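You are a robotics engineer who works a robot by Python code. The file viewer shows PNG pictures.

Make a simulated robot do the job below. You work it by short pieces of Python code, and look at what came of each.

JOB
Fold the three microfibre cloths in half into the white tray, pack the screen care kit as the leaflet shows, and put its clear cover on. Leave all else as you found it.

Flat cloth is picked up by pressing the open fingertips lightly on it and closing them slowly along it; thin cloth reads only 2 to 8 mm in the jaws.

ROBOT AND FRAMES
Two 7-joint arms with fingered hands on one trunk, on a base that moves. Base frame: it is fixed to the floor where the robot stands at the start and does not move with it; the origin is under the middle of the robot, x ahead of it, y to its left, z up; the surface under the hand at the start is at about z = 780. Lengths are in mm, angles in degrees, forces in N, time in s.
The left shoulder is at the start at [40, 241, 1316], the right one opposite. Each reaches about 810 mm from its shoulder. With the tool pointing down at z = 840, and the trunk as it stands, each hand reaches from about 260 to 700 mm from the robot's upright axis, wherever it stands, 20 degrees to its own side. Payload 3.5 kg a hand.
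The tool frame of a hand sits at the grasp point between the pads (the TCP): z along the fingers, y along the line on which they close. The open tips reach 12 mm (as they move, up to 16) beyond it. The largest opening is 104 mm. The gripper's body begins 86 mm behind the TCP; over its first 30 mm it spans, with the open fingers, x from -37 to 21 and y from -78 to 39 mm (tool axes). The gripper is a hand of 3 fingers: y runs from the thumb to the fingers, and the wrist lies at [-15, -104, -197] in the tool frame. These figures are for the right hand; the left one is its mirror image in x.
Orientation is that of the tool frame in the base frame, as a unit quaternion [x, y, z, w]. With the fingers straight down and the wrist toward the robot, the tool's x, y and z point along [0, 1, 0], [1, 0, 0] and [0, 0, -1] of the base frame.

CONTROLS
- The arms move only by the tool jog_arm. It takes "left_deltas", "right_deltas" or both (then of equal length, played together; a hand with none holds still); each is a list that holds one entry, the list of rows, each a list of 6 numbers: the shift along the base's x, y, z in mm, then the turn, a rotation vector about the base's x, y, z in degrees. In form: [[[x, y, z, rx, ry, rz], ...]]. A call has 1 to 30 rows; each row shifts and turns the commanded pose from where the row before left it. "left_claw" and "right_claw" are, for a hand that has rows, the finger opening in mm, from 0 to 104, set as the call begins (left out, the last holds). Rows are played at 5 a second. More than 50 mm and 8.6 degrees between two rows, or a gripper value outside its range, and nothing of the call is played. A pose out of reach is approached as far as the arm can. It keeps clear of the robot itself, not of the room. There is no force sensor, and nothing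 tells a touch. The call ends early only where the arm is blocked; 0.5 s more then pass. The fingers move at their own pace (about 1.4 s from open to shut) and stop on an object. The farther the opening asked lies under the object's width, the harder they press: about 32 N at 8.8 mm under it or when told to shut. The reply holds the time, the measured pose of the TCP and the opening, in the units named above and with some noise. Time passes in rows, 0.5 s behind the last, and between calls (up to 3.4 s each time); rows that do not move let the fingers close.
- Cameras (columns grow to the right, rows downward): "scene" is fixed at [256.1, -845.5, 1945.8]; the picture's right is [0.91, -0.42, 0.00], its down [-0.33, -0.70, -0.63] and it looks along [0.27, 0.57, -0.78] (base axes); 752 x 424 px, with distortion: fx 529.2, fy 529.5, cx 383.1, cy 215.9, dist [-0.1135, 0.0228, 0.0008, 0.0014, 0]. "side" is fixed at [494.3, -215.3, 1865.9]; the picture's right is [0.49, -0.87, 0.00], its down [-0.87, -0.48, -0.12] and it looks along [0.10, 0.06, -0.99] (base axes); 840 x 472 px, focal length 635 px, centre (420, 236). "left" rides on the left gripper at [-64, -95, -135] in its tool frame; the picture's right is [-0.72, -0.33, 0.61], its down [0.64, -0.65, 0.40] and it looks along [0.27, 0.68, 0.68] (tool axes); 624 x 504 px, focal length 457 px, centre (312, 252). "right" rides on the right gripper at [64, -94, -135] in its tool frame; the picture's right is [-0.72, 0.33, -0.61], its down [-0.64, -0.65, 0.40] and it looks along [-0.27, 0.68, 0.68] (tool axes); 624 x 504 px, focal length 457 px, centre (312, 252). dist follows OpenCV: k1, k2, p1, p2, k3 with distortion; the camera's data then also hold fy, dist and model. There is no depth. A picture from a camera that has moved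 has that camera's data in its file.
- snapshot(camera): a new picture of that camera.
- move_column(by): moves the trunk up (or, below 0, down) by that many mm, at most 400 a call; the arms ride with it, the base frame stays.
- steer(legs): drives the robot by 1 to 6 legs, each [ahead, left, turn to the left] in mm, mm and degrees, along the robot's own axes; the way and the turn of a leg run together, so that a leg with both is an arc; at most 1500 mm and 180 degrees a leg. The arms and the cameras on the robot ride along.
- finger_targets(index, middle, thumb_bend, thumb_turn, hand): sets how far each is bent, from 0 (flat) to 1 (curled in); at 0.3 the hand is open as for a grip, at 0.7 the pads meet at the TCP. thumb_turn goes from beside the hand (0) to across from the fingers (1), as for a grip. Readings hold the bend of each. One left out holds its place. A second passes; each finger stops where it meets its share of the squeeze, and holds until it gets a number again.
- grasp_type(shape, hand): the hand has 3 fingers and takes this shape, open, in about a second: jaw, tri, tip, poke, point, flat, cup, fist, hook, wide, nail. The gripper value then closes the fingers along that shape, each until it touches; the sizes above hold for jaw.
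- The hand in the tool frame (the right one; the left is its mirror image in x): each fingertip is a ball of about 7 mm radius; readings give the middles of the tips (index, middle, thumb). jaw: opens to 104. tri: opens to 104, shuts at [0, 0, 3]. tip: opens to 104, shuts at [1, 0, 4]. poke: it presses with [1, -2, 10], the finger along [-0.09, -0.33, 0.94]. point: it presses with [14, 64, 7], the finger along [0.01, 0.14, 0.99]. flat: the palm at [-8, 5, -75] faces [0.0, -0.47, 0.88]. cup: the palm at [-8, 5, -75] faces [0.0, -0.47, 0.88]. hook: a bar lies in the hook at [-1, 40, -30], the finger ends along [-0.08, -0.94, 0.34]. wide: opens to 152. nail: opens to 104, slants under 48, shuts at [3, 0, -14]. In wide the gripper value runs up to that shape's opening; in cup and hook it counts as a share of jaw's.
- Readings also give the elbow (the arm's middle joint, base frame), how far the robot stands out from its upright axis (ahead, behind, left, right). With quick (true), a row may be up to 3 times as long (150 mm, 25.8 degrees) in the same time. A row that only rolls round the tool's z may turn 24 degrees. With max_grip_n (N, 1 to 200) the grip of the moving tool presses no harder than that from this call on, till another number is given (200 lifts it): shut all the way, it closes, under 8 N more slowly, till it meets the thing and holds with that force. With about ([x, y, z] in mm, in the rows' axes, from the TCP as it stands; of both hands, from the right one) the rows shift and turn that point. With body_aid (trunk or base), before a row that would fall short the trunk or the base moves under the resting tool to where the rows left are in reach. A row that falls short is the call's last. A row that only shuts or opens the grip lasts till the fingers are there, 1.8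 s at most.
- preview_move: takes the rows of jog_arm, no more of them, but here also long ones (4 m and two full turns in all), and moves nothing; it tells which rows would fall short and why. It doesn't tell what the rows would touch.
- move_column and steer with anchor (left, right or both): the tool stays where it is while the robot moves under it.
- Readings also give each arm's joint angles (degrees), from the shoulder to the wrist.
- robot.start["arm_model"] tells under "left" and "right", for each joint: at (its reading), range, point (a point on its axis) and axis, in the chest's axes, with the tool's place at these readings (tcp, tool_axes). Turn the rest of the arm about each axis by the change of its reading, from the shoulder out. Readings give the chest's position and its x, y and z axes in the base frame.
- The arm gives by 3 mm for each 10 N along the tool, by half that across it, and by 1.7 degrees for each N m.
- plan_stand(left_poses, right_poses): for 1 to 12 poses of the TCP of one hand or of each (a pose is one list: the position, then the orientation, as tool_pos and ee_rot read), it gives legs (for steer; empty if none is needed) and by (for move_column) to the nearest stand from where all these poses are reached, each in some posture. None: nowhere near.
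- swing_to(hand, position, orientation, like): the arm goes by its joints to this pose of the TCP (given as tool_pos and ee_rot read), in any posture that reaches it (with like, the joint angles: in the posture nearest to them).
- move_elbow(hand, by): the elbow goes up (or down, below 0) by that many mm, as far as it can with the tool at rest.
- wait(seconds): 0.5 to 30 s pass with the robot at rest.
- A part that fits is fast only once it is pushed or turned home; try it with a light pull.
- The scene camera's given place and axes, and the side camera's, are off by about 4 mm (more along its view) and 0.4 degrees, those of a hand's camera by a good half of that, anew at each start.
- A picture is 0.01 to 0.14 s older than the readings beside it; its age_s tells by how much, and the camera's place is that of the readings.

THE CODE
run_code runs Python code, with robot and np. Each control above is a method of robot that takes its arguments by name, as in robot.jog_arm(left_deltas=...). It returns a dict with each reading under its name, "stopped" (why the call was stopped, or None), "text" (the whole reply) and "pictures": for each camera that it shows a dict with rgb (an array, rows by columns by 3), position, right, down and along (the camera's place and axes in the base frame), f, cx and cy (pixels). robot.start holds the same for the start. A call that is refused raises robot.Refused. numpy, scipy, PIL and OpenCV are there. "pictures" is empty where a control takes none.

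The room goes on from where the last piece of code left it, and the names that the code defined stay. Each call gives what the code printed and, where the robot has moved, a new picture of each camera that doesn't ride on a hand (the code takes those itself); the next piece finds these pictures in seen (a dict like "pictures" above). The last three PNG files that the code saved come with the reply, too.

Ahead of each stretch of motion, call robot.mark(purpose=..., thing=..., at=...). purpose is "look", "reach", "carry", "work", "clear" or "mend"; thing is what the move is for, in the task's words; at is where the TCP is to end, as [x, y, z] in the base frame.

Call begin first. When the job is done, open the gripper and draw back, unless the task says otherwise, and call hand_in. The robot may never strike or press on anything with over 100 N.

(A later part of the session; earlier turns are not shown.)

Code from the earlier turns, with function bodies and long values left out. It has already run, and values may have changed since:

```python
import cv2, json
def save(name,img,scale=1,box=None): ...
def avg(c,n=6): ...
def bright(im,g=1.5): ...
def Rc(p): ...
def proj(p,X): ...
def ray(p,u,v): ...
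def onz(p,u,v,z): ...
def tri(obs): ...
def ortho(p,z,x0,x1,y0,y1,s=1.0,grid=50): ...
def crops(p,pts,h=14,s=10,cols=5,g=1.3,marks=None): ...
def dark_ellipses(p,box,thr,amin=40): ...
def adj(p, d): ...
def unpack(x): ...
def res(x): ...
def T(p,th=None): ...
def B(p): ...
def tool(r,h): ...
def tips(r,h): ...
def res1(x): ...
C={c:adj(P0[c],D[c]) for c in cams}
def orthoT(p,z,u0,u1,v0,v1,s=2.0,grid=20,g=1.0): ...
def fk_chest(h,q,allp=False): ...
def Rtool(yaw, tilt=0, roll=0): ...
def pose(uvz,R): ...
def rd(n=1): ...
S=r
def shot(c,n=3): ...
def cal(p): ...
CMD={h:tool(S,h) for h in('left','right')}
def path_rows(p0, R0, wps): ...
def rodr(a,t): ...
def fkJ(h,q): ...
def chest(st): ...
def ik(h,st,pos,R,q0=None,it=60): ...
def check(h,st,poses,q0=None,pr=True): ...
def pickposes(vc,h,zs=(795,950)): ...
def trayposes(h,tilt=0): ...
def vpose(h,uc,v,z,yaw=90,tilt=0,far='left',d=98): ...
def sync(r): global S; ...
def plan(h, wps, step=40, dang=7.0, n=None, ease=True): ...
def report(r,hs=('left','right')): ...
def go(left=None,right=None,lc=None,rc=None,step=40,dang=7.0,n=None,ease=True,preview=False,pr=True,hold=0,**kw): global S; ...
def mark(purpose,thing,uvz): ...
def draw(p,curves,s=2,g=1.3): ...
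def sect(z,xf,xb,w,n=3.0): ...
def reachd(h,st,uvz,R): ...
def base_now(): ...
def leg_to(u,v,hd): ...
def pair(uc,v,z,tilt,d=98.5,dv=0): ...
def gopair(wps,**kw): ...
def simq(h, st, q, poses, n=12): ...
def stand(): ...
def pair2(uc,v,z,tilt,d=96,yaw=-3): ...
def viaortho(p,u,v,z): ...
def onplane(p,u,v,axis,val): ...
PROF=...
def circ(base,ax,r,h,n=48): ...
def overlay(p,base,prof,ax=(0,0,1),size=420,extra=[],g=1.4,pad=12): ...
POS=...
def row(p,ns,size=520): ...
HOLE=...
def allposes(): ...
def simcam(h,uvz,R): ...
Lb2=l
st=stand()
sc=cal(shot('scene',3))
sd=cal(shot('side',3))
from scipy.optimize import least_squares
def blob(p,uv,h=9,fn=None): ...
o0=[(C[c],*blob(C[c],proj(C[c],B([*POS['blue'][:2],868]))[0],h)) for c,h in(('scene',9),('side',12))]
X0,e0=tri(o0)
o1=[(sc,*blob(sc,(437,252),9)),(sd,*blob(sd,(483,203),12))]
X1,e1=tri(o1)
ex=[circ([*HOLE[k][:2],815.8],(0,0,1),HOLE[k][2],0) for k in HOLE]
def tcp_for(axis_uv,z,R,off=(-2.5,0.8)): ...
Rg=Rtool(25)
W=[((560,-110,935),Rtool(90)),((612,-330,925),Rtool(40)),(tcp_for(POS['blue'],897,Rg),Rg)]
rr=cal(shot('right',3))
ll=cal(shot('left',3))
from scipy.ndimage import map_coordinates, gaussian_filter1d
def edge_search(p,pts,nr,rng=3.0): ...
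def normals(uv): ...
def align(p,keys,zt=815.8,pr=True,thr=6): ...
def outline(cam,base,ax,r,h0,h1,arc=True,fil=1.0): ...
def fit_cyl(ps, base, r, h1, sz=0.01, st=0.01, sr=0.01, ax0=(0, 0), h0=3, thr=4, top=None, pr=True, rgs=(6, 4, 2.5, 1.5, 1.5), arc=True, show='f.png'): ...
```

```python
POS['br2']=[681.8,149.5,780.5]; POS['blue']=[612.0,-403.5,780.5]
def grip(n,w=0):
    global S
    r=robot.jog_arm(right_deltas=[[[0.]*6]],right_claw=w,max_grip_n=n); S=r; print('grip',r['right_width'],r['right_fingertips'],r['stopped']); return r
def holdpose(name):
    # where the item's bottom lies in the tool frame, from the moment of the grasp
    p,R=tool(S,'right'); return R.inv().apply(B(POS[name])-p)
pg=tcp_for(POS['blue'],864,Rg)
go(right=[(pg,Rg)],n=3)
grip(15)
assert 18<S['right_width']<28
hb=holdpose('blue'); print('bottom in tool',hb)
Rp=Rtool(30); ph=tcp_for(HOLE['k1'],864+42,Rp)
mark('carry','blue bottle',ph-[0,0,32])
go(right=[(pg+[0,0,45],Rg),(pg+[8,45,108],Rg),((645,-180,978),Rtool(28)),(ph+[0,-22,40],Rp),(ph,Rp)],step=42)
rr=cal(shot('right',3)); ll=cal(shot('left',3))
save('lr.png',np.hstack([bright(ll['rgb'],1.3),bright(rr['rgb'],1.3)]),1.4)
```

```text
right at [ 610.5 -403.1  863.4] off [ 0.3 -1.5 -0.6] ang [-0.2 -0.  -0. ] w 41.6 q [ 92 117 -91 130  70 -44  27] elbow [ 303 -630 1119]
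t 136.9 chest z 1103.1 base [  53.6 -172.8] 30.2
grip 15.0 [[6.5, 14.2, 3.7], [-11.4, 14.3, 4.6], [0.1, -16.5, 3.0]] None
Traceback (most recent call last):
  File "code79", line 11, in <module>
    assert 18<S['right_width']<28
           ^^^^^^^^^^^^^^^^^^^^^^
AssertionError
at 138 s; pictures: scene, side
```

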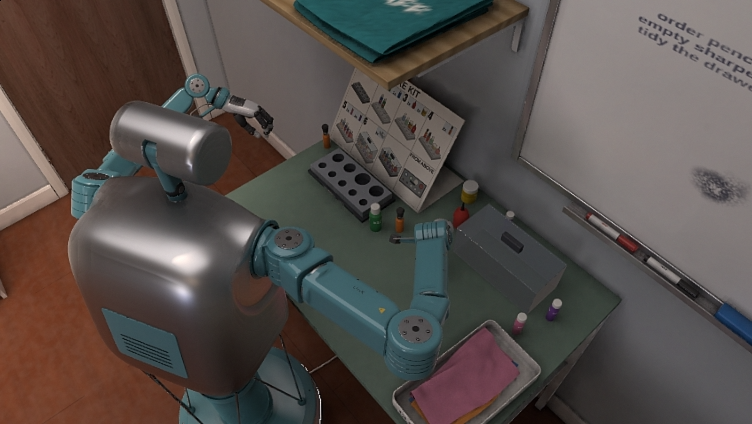

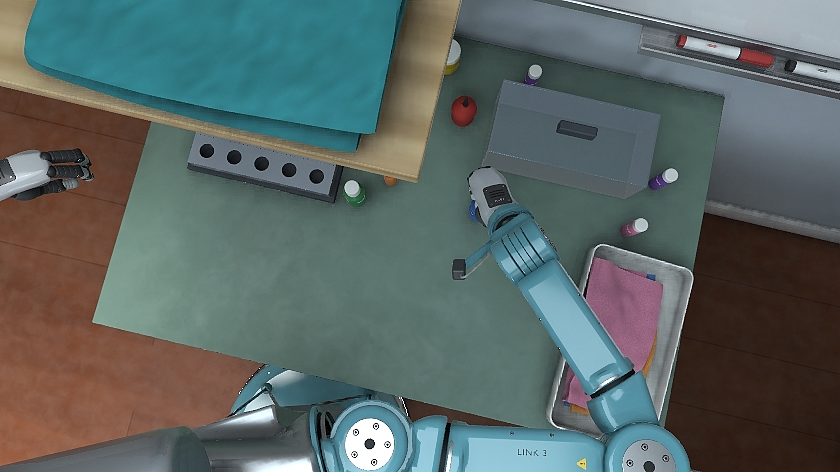

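```python
rr=cal(shot('right',3)); save('r.png',bright(rr['rgb'],1.2),3,(130,180,450,460))
x=fit_cyl([rr],POS['blue'],16.8,45,sr=0.01,st=3)
print(S['text'])
```

```text
fit [ 614.6 -404.1  780.5    0.    -0.2   16.8] n 54 med 0.23
clock: 138.4
left_tool_pos: [421.6, 343.2, 905.1]
left_ee_rot: [0.861, 0.478, 0.084, 0.152]
left_width: 14.6
left_shape: jaw
left_bend: [0.64, 0.65, 0.64, 1.0]
left_fingertips: [[-6.9, 13.1, 3.8], [11.0, 14.0, 4.3], [0.2, -14.9, 2.4]]
left_joint angles: [66.2, 32.0, -37.3, 85.2, 94.2, -72.6, -45.1]
left_elbow: [43.2, 350.1, 959.0]
right_tool_pos: [697.9, -219.1, 863.7]
right_ee_rot: [0.415, 0.91, -0.001, 0.001]
right_width: 15.0
right_shape: jaw
right_bend: [0.65, 0.64, 0.63, 1.0]
right_fingertips: [[6.5, 14.2, 3.7], [-11.4, 14.3, 4.6], [0.1, -16.5, 3.0]]
right_joint angles: [92.3, 116.9, -91.3, 130.1, 70.5, -44.2, 26.8]
right_elbow: [465.3, -521.8, 1118.8]
right joints allow a turn about the tool's z of: [100.0, -200.0]
trunk travel left (down, up): [-197.0, 557.0]
robot x, y, heading: [99.1, -151.3, 46.2]
stands out: [623.0, 240.0, 463.0, 581.0]
chest position: [150.5, -93.0, 1103.1]
chest axes: [[0.6737, 0.7041, -0.2244], [-0.7225, 0.6913, 0.0], [0.1551, 0.1622, 0.9745]]
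at 138 s; pictures: r.png, f.png
```

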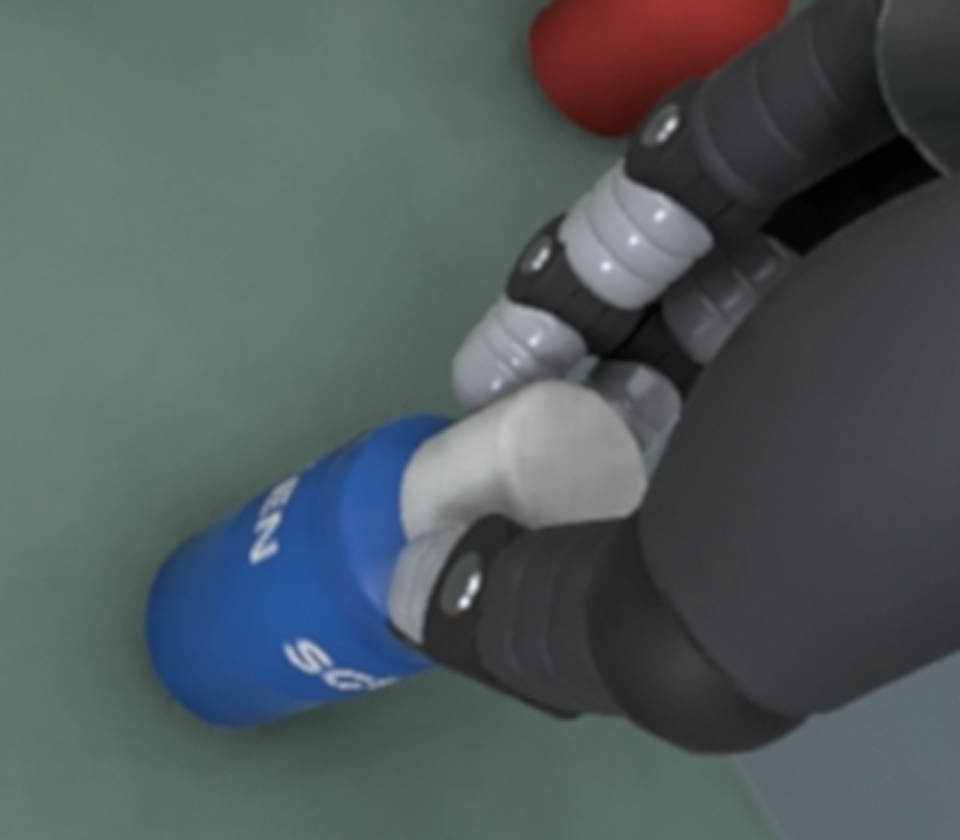

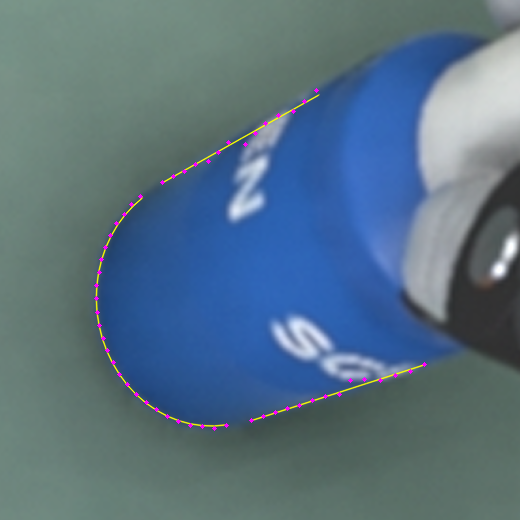

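```python
def intool(p,X):
    # table point -> tool frame, by the picture's own camera place (right hand)
    Rt=Rc(p).T@np.linalg.inv(RCT); return Rt.T@(B(X)-p['position'])+PCT
p_,R_=tool(S,'right'); RCT=R_.inv().as_matrix()@Rc(rr).T; PCT=R_.inv().apply(rr['position']-p_); print(PCT)
hb=intool(rr,x[:3]); print('bottom in tool',hb)
def over(hk,zb,R,hb): return np.array([*HOLE[hk][:2],zb])-T(R.apply(hb))
Rp=Rtool(30); ph=over('k1',822.5,Rp,hb); print(ph)
mark('carry','blue bottle',ph-[0,0,32])
go(right=[(pg+[0,0,45],Rg),(pg+[8,45,108],Rg),((645,-180,978),Rtool(28)),(ph+[0,-22,40],Rp),(ph,Rp)],step=42)
rr=cal(shot('right',3)); ll=cal(shot('left',3))
save('lr.png',np.hstack([bright(ll['rgb'],1.3),bright(rr['rgb'],1.3)]),1.4)
```

```text
[  65.4  -94.  -136.5]
bottom in tool [-2.6  3.4 83.2]
[653.3  60.1 905.7]
right at [654.   58.3 905.3] off [ 0.7 -1.8 -0.4] ang [ 0.1  0.2 -0.3] w 13.6 q [ 94  27 -77  90  50 -81  62] elbow [ 555 -283 1066]
t 142.1 chest z 1102.4 base [  53.6 -172.8] 30.2
at 142 s; pictures: scene, side, lr.png
```

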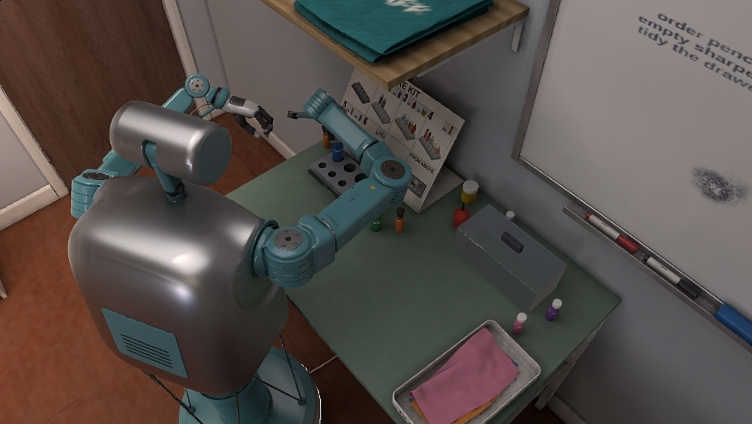

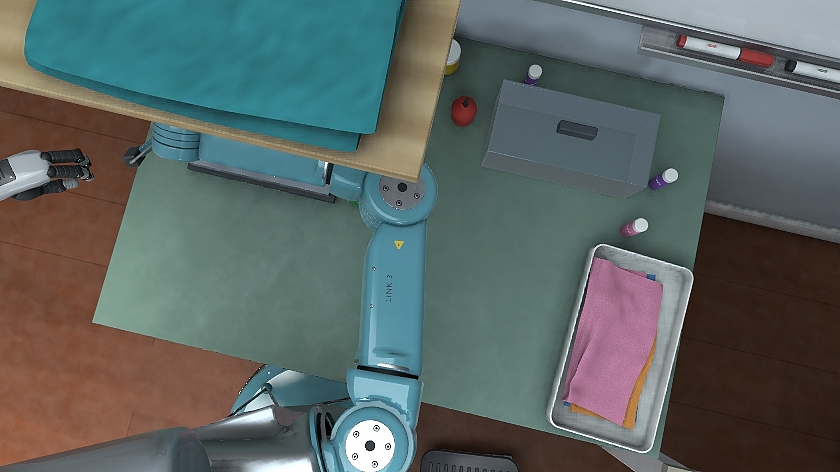

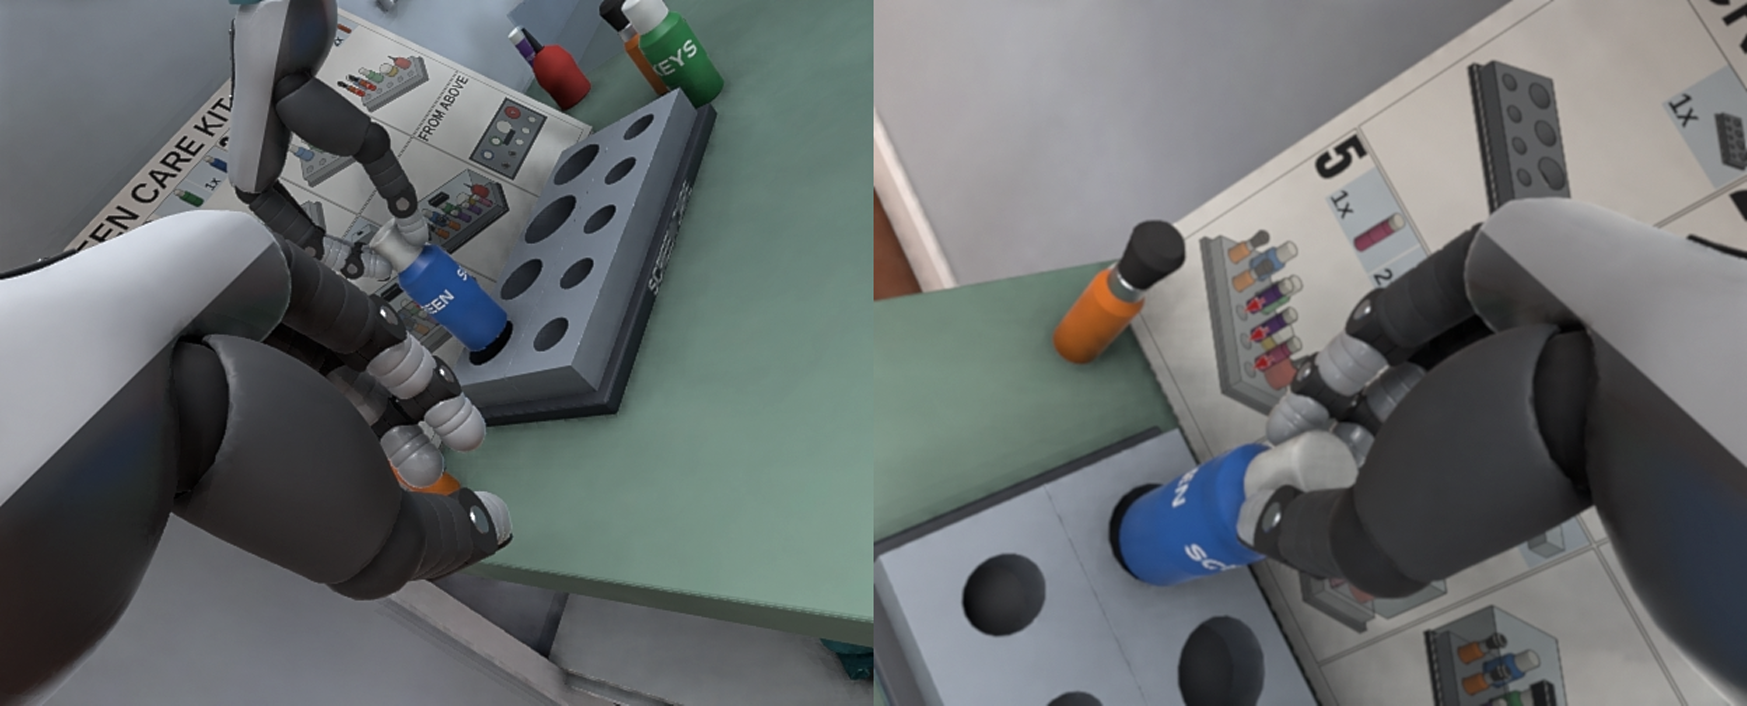

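```python
la=align(ll,['f1','f2','f3','f4','f5','k2','k3','k4']); ra=align(rr,['f1','k2','f2'])
x=fit_cyl([la,ra],[*HOLE['k1'][:2],822.5],16.8,40,sz=3,st=3,sr=0.3)
print('offset',x[:2]-HOLE['k1'][:2])
```

```text
left align [ 1.5 -0.5  1.3  0.  -0.  -0. ] n 328 med 0.07
right align [ 0.1 -0.1 -0.4 -0.3  0.1 -0. ] n 76 med 0.33
fit [654.9  56.5 822.2   2.   -1.6  16.9] n 107 med 0.30
offset [-2.6 -3.1]
at 142 s; pictures: f.png
```

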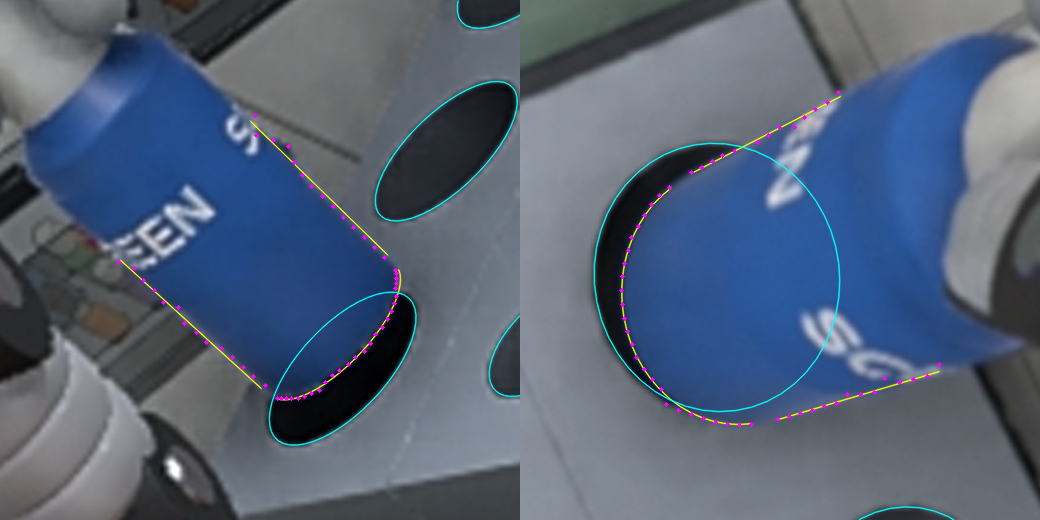

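```python
def cur(h='right'): return T(CMD[h][0]),CMD[h][1]
def meas(hk,r,h1,zb,lk,rk,x0=None,st=2.0,**kw):
    global rr,ll,la,ra
    rr=cal(shot('right',3)); ll=cal(shot('left',3)); la=align(ll,lk,pr=False); ra=align(rr,rk,pr=False)
    x=fit_cyl([la,ra],[*(HOLE[hk][:2] if x0 is None else x0),zb],r,h1,sz=2,st=st,sr=0.3,**kw); d=x[:2]-HOLE[hk][:2]; print('offset',np.round(d,1)); return x,d
p,R=cur()
go(right=[(p+[2.6,3.1,-3.5],R)],n=1)
x,d=meas('k1',16.6,45,818.7,['f1','f2','f3','f4','f5','k2','k3','k4'],['f1','k2','f2'])
```

```text
right at [657.4  62.7 903.4] off [ 1.5 -0.5  1.2] ang [ 0.2  0.1 -0.3] w 14.4 q [ 94  26 -77  89  49 -81  62] elbow [ 554 -280 1061]
t 142.8 chest z 1102.4 base [  53.6 -172.8] 30.2
fit [659.9  59.8 813.9  -1.6  -1.3  16.9] n 108 med 0.34
offset [2.4 0.2]
at 143 s; pictures: scene, side, f.png
```

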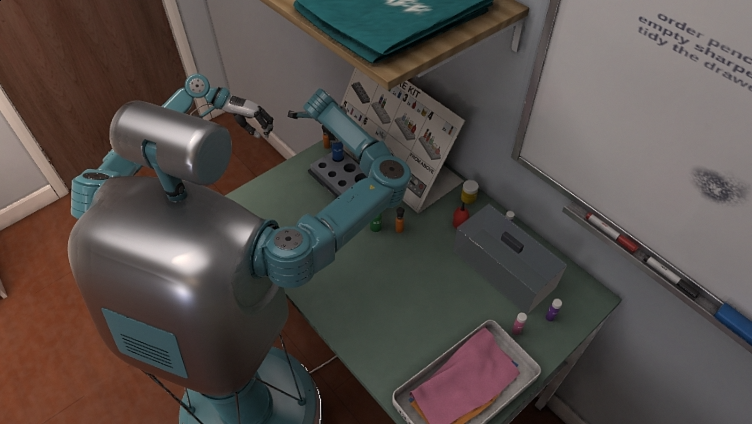

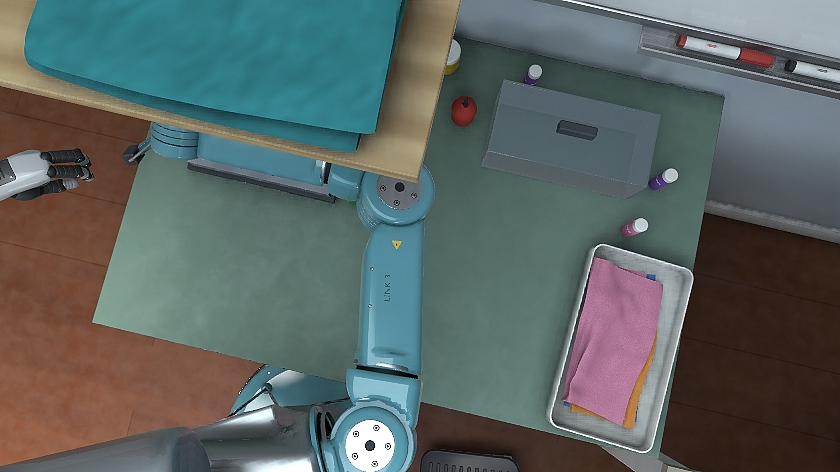

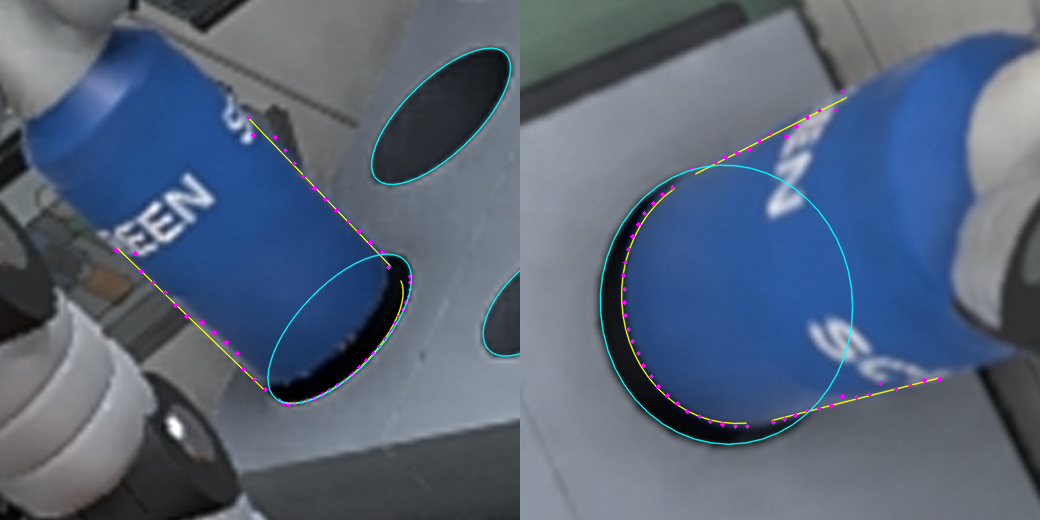

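```python
def edge_col(p,pts,nr,rng,wv):
    s=np.arange(-rng-1.5,rng+1.51,0.25); Pp=pts[:,None,:]+s[None,:,None]*nr[:,None,:]
    tg=np.stack([-nr[:,1],nr[:,0]],1); im=p['rgb'].astype(np.float32)@np.array(wv,np.float32)
    v=np.mean([map_coordinates(im,[(Pp+k*tg[:,None,:])[...,1],(Pp+k*tg[:,None,:])[...,0]],order=1,mode='nearest') for k in(-0.7,0,0.7)],0)
    g=-gaussian_filter1d(v,2.5,axis=1,order=1)*4
    gw=g*np.exp(-0.5*(s/(rng*1.5))**2); gw[:,np.abs(s)>rng]=0; i=np.clip(gw.argmax(1),2,len(s)-3); n=np.arange(len(i))
    for k in range(3): i=np.clip(i+np.argmax(np.stack([g[n,i-1],g[n,i],g[n,i+1]]),0)-1,2,len(s)-3)
    a,b,c=g[n,i-1],g[n,i],g[n,i+1]; d=np.clip(0.5*(a-c)/np.minimum(a-2*b+c,-1e-6),-1,1)
    ok=(b>=a)&(b>=c)&(pts[:,0]>3)&(pts[:,1]>3)&(pts[:,0]<im.shape[1]-4)&(pts[:,1]<im.shape[0]-4)
    return s[i]+d*0.25,b*ok
WV={'blue':(-1,0,1),'green':(-1,1.4,-0.4),'orange':(1,0,-1),'red':(1,-0.5,-0.5),'yellow':(0.5,0.5,-1),'purple':(0.4,-1.2,0.8),'pink':(1,-1,0)}
def fit_cyl(ps,base,r,h1,col,sz=0.01,st=0.01,sr=0.01,ax0=(0,0),h0=3,thr=2.5,top=None,pr=True,rgs=(7,4,2.5,2,2),arc=True,show='f.png'):
    x0=np.array([*base,*ax0,r],float); x=x0.copy()
    def mod(p,x): return [proj(p,B(c)) for c in outline(T(p['position']),x[:3],[*np.radians(x[3:5]),1],x[5],h0,h1,arc)]
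    for rg in rgs:
        ob=[]
        for p in ps:
            uv=mod(p,x); nr=np.vstack([normals(u) for u in uv]); uv=np.vstack(uv); nr*=np.sign(((uv-uv.mean(0))*nr).sum(1))[:,None]
            o,w=edge_col(p,uv,nr,rg,WV[col]); ob.append((p,uv+o[:,None]*nr,nr,w>thr))
        def f(x):
            e=[((np.vstack(mod(p,x))-tg)*nr).sum(1)[m] for p,tg,nr,m in ob]
            pri=[(x[2]-x0[2])/sz,*((x[3:5]-x0[3:5])/st),(x[5]-r)/sr]
            if top is not None: pri+=list((x[:2]+np.radians(x[3:5])*top[1]-np.array(top[0][:2]))/top[2])
            return np.concatenate(e+[pri])
        ne=sum(m.sum() for *_,m in ob)
        def g(x):
            e=f(x); e[:ne]=np.sign(e[:ne])*0.6*np.sqrt(np.log1p((e[:ne]/0.6)**2)); return e
        s=least_squares(g,x); x=s.x
    if pr: print('fit',np.round(x,1),'n',ne,'med %.2f'%np.median(np.abs(f(x)[:ne])))
    tiles=[]
    for p,tg,nr,m in ob:
        uv=np.vstack(mod(p,x)); c=(uv.min(0)+uv.max(0))/2; hw=(uv.max(0)-uv.min(0)).max()/2+25; size=520; sc_=size/(2*hw)
        im=cv2.warpAffine(bright(p['rgb'],1.4),np.array([[sc_,0,size/2-sc_*c[0]],[0,sc_,size/2-sc_*c[1]]]),(size,size),flags=cv2.INTER_CUBIC)
        for cv in mod(p,x): cv2.polylines(im,[np.round(((cv-c)*sc_+size/2)*16).astype(np.int32)],False,(255,255,0),1,cv2.LINE_AA,4)
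        for q in tg[m]: cv2.circle(im,tuple(np.round((q-c)*sc_+size/2).astype(int)),2,(255,0,255),-1)
        for k in HOLE: cv2.polylines(im,[np.round(((proj(p,B(circ([*HOLE[k][:2],815.8],(0,0,1),HOLE[k][2],0)))-c)*sc_+size/2)*16).astype(np.int32)],False,(0,255,255),1,cv2.LINE_AA,4)
        tiles.append(im)
    if show: save(show,np.hstack(tiles))
    return x
x=fit_cyl([la,ra],[*HOLE['k1'][:2],820],16.6,52,'blue',sz=3,st=1,sr=1); print(x[:2]-HOLE['k1'][:2])
p_,R_=tool(S,'right'); print(T(p_+R_.apply(hb)))
```

```text
fit [657.   60.1 820.1   0.8  -1.   16.8] n 108 med 0.34
[-0.5  0.5]
[661.4  62.5 820.2]
at 143 s; pictures: f.png
```

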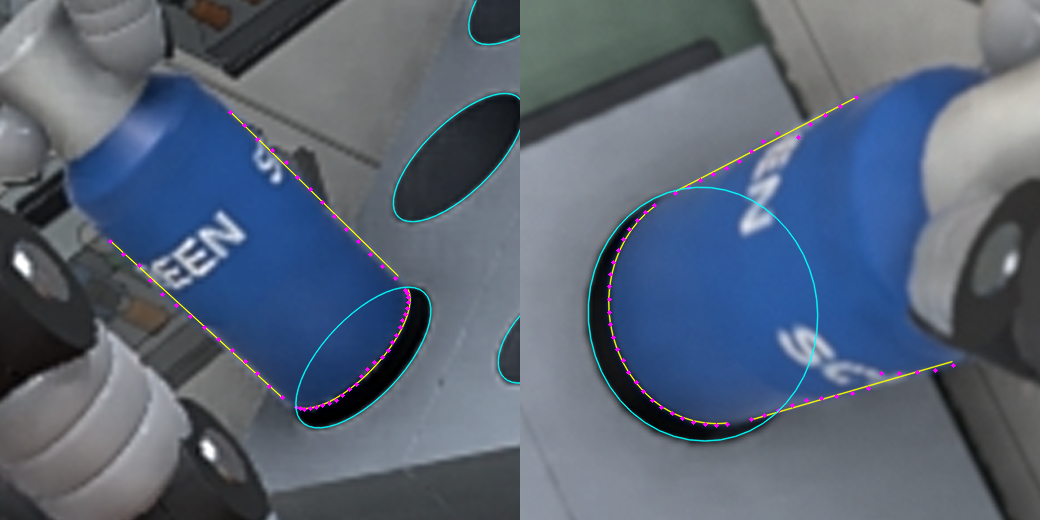

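```python
def meas(hk,r,h1,col,zb,lk,rk,x0=None,st=1.0,**kw):
    global rr,ll,la,ra
    rr=cal(shot('right',3)); ll=cal(shot('left',3)); la=align(ll,lk,pr=False); ra=align(rr,rk,pr=False)
    x=fit_cyl([la,ra],[*(HOLE[hk][:2] if x0 is None else x0),zb],r,h1,col,sz=3,st=st,sr=0.5,**kw); d=x[:2]-HOLE[hk][:2]; print('offset',np.round(d,1)); return x,d
r_before=rr
p,R=cur()
go(right=[(p+[0.4,-0.4,-31.5],R)],n=5)
rr=cal(shot('right',3)); ll=cal(shot('left',3)); la=align(ll,['f1','f2','f3','f4','f5','k3','k4'])
PROF['bottle']=[(16.5,0),(16.7,60),(12,68),(11.5,92)]
save('o.png',np.hstack([overlay(la,[*HOLE['k1'][:2],790],PROF['bottle'],size=520),cv2.resize(bright(r_before['rgb'],1.3)[270:450,150:330],(520,520),interpolation=cv2.INTER_CUBIC),cv2.resize(bright(rr['rgb'],1.3)[270:450,150:330],(520,520),interpolation=cv2.INTER_CUBIC)]))
```

```text
right at [657.4  62.7 875.8] off [ 1.1 -0.1  5.1] ang [ 0.5  0.1 -0. ] w 14.1 q [ 92  26 -80  89  48 -78  64] elbow [ 553 -280 1050]
t 144.1 chest z 1101.3 base [  53.6 -172.8] 30.2
left align [ 0.9  0.6 -0.  -0.1  0.  -0. ] n 287 med 0.07
at 144 s; pictures: scene, side, o.png
```

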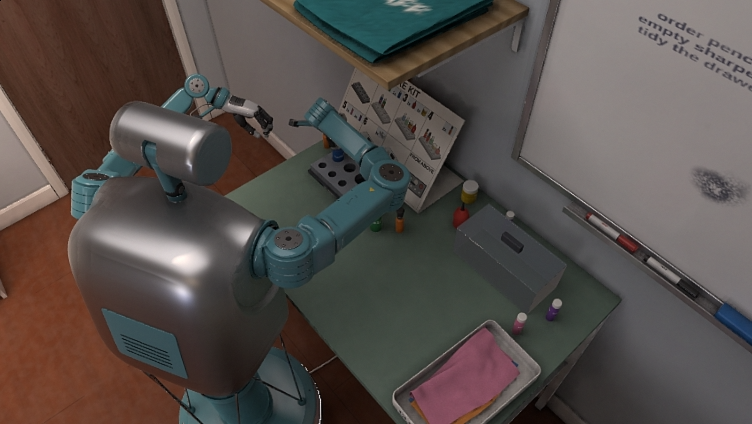

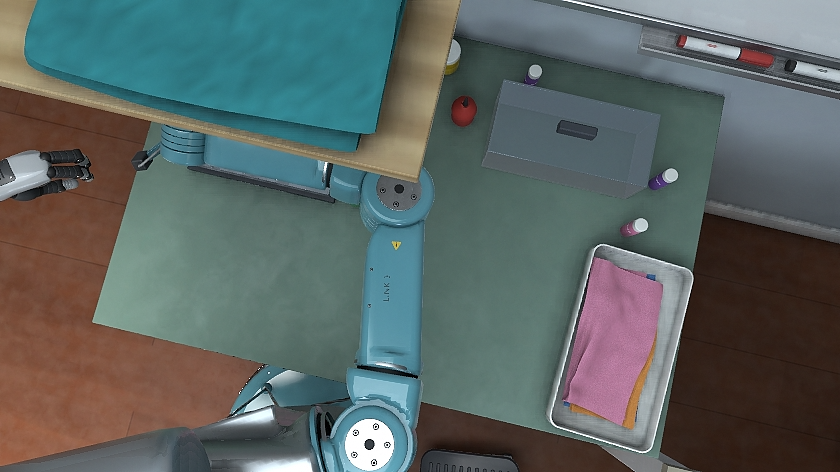

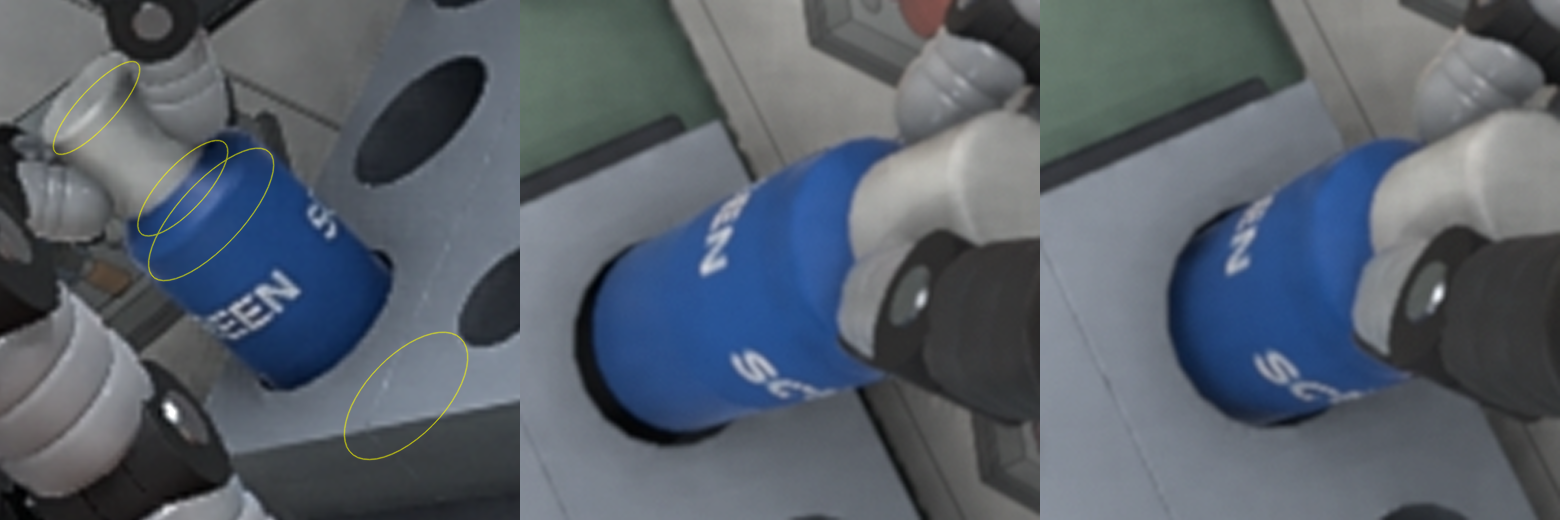

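```python
ra=align(r_before,['f1','k2','f2'])
t=[]
for k in('f1','k2'):
    for z in(790.5,792.5):
        t.append(overlay(ra,[*HOLE[k][:2],z],[(HOLE[k][2],0)],size=420,g=3.2,pad=22))
save('o.png',np.hstack(t))
```

```text
right align [ 0.   0.5  1.  -0.7  0.3 -0.2] n 65 med 0.34
at 144 s; pictures: o.png
```

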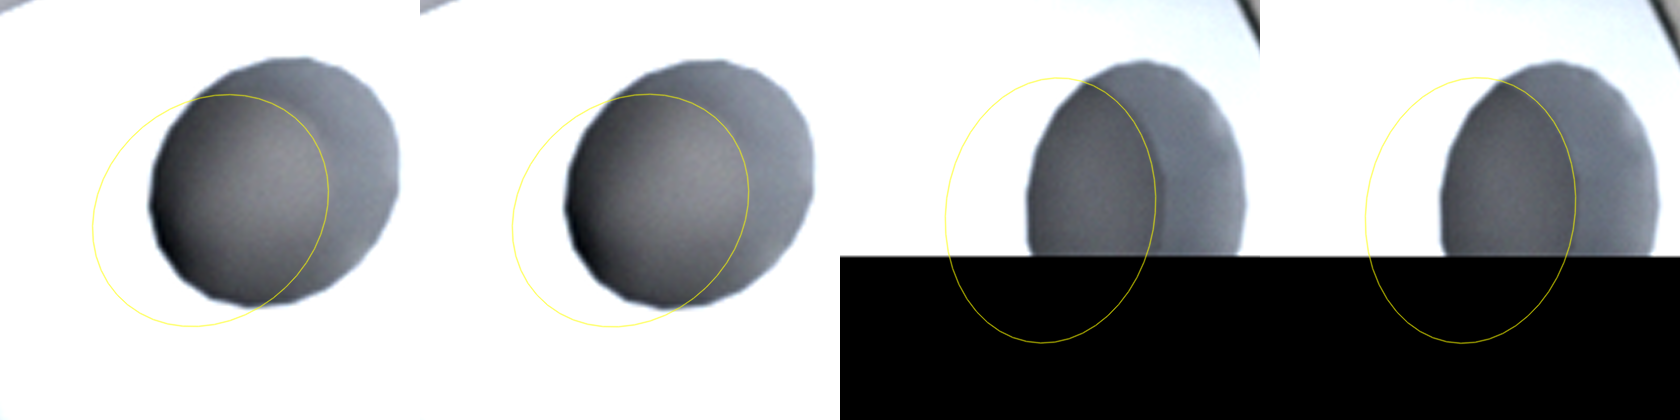

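```python
def release(w,up=0):
    global S
    S=robot.jog_arm(right_deltas=[[[0,0,float(up),0,0,0]]],right_claw=w); p,R=CMD['right']; CMD['right']=(p+[0,0,up],R)
    if S['stopped']: raise RuntimeError(S['text'])
p,R=cur()
mark('clear','blue bottle',p+[0,0,50])
Rg=Rtool(35); pg=tcp_for(POS['green'],864,Rg)
W=[(p+[0,0,45],R),((635,-30,930),R),(pg+[3,25,55],Rg),(pg+[0,0,33],Rg)]
go(right=W,preview=True)
release(40)
print(S['right_width'])
mark('reach','green bottle',pg)
go(right=W)
rr=cal(shot('right',3)); ll=cal(shot('left',3))
x=fit_cyl([rr],POS['green'],16.7,50,'green',sr=1)
save('lr.png',np.hstack([bright(ll['rgb'],1.3),bright(rr['rgb'],1.3)]),1.4)
```

```text
10 rows every row is in reach
right fingertips at the last pose, as now bent (base frame): [[620.0, -12.0, 894.0], [635.0, -23.0, 893.0], [606.0, -38.0, 894.0]]
38.9
right at [ 586.6 -195.6  896. ] off [ 0.3 -1.2 -1. ] ang [-0.2 -0.  -0.3] w 39.4 q [ 85  80 -72 139  58 -71  58] elbow [ 472 -542 1085]
t 148.1 chest z 1103.8 base [  53.6 -172.8] 30.2
fit [ 588.3 -194.6  780.5   -0.    -0.    16.7] n 54 med 0.15
at 148 s; pictures: scene, side, f.png, lr.png
```

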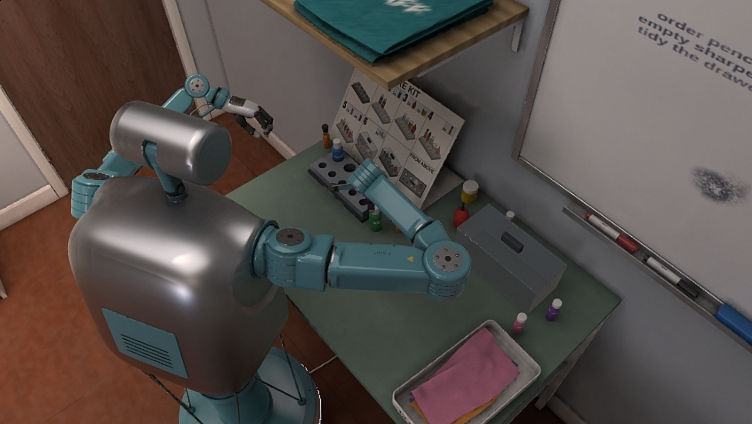

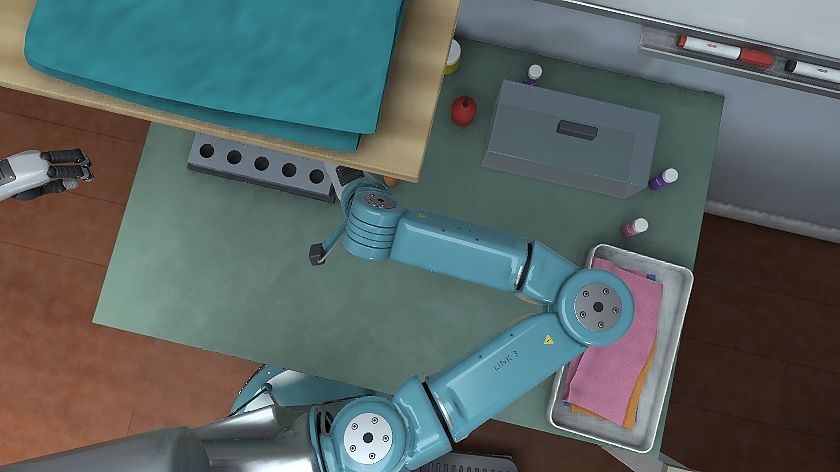

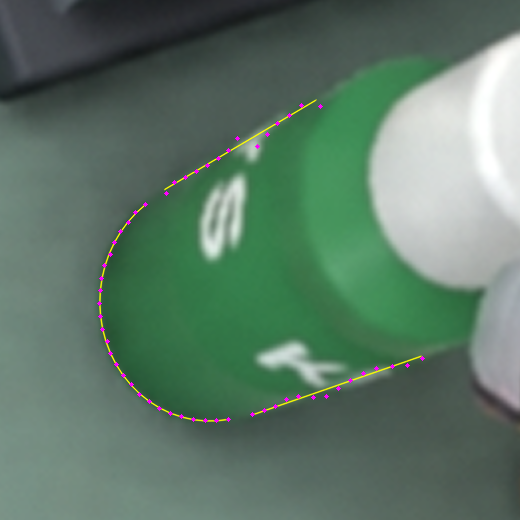

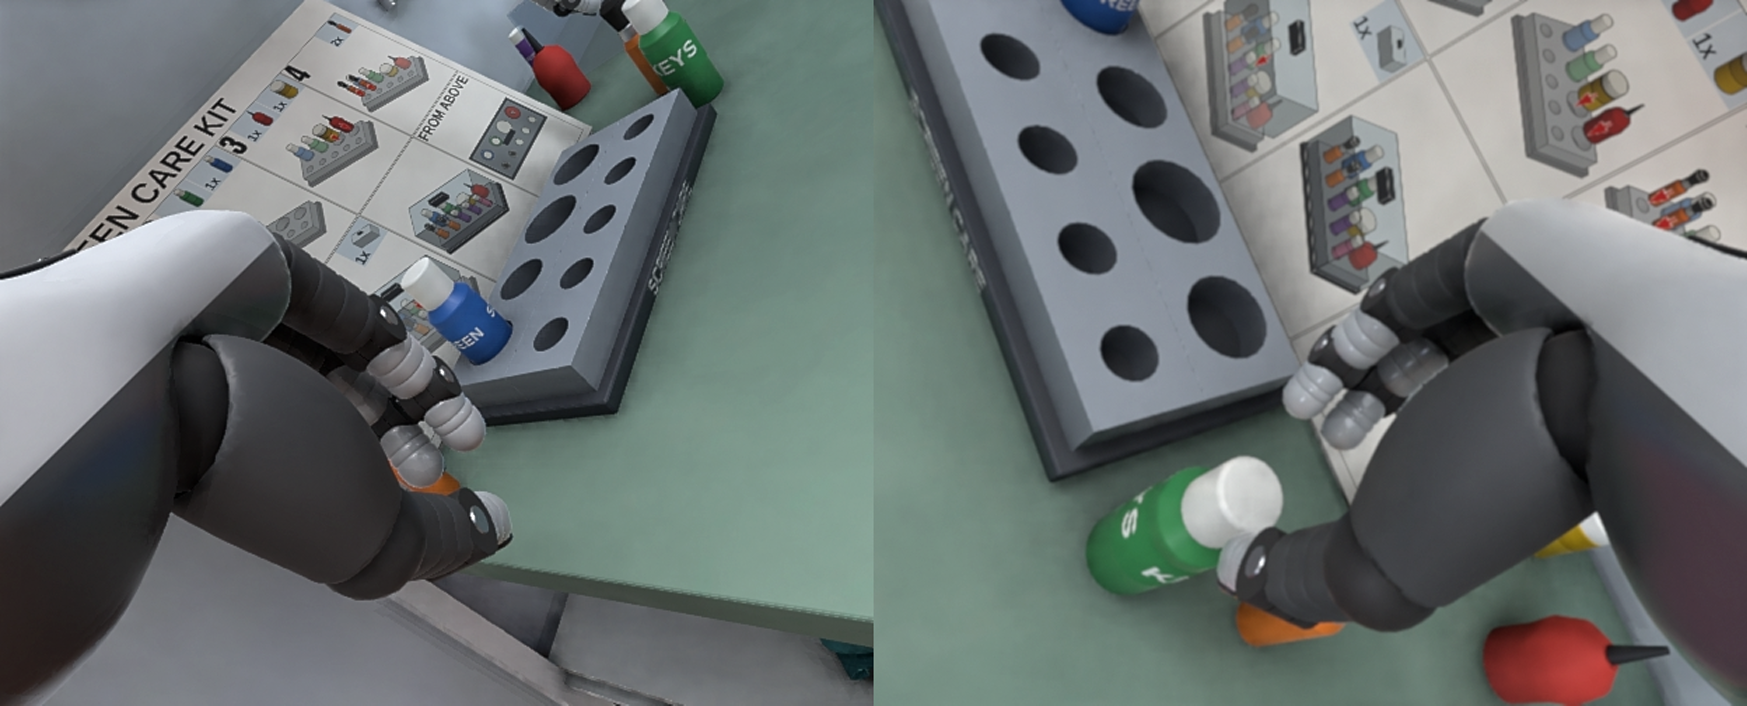

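```python
def pick(name,uv,gz,R,n_,lo,hi,off=(-2.6,2.6),rows=3):
    bias=T(tool(S,'right')[0]-CMD['right'][0])[:2]
    pg=tcp_for(np.array(uv[:2])-0.7*bias,gz,R,off)
    go(right=[(pg,R)],n=rows); grip(n_)
    assert lo<S['right_width']<hi
    return pg
pg=pick('green',x,864,Rg,15,11,22)
Rp=Rtool(25); ph=tcp_for(HOLE['k2'],864+41,Rp,(-2.5,-1.0))+[0,1,0]
mark('carry','green bottle',ph-[0,0,28])
go(right=[(pg+[0,0,35],Rg),(pg+[10,35,62],Rg),(ph+[-8,-25,20],Rp),(ph,Rp)],step=40)
x,d=meas('k2',16.7,52,'green',821.5,['f1','f2','f3','f4','f5','k4'],['f1','f2','f3','k3'])
```

```text
right at [ 585.2 -195.1  863. ] off [ 0.7 -1.9 -1. ] ang [-0.2 -0.  -0.3] w 39.4 q [ 80  80 -75 138  50 -68  60] elbow [ 471 -544 1076]
t 149.0 chest z 1103.8 base [  53.6 -172.8] 30.2
grip 14.9 [[7.0, 14.3, 4.2], [-11.4, 14.4, 4.4], [0.4, -17.7, 2.9]] None
right at [658.1   7.4 905.6] off [ 0.8 -0.2  0.6] ang [-0.   0.3 -0. ] w 14.2 q [ 94  35 -77  99  50 -85  67] elbow [ 559 -328 1059]
t 152.6 chest z 1103.4 base [  53.6 -172.8] 30.2
fit [659.9   3.6 823.    0.3   1.   16.6] n 107 med 0.30
offset [ 2.4 -0.3]
at 153 s; pictures: scene, side, f.png
```

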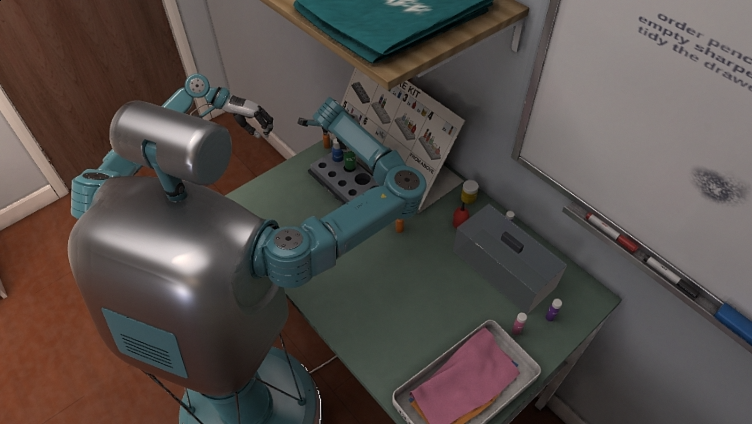

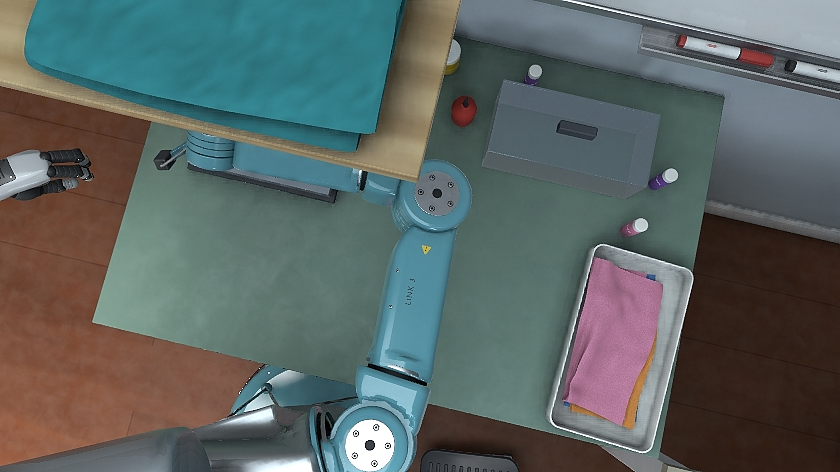

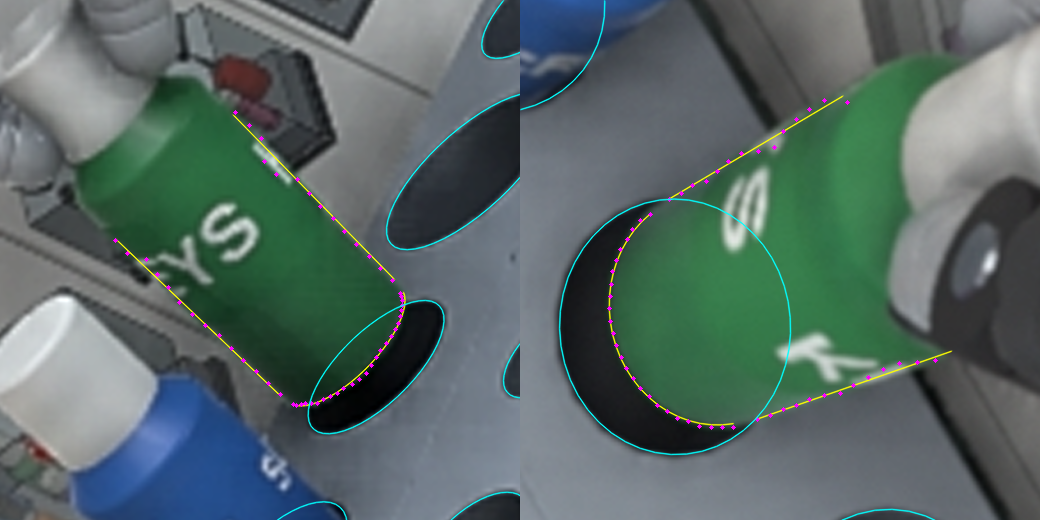

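```python
def rows_move(rows,**kw):
    # rows of (du,dv,dz) in the table frame
    global S
    rw=[[*map(float,B(r)),0.,0.,0.] for r in rows]
    S=robot.jog_arm(right_deltas=[rw],**kw); p,R=CMD['right']; CMD['right']=(p+B(np.sum(rows,0)),R); report(S,['right'])
    if S['stopped']: raise RuntimeError(S['text'])
def zoff(): return S['right_tool_pos'][2]-CMD['right'][0][2]
def insert(d,zb,floor=792.5,extra=1.0):
    z0=zoff(); gap=zb-815.8
    rows_move([(-d[0],-d[1],-gap*0.3),(0,0,-gap*0.5),(0,0,-gap*0.2-5.5)])
    if zoff()-z0>2.6: raise RuntimeError('on the rim? %.1f'%(zoff()-z0))
    rest=810.3-floor+extra
    rows_move([(0,0,-rest*0.45),(0,0,-rest*0.37),(0,0,-rest*0.18)])
    print('give',zoff()-z0)
def both(name='lr.png',s=1.4):
    global rr,ll
    rr=cal(shot('right',3)); ll=cal(shot('left',3))
    save(name,np.hstack([bright(ll['rgb'],1.3),bright(rr['rgb'],1.3)]),s)
insert(d,x[2]); both()
```

```text
right at [655.7   6.5 893. ] off [ 0.7 -1.4  0.7] ang [-0.1  0.2 -0. ] w 14.2 q [ 92  35 -77 100  48 -84  68] elbow [ 557 -328 1054]
t 153.5 chest z 1103.4 base [  53.6 -172.8] 30.2
right at [655.8   7.3 875.2] off [ 0.9 -0.6  1.7] ang [-0.   0.2 -0.2] w 14.1 q [ 90  35 -78 100  46 -82  69] elbow [ 557 -330 1045]
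t 154.6 chest z 1103.4 base [  53.6 -172.8] 30.2
give 1.1004880843400997
at 155 s; pictures: scene, side, lr.png
```

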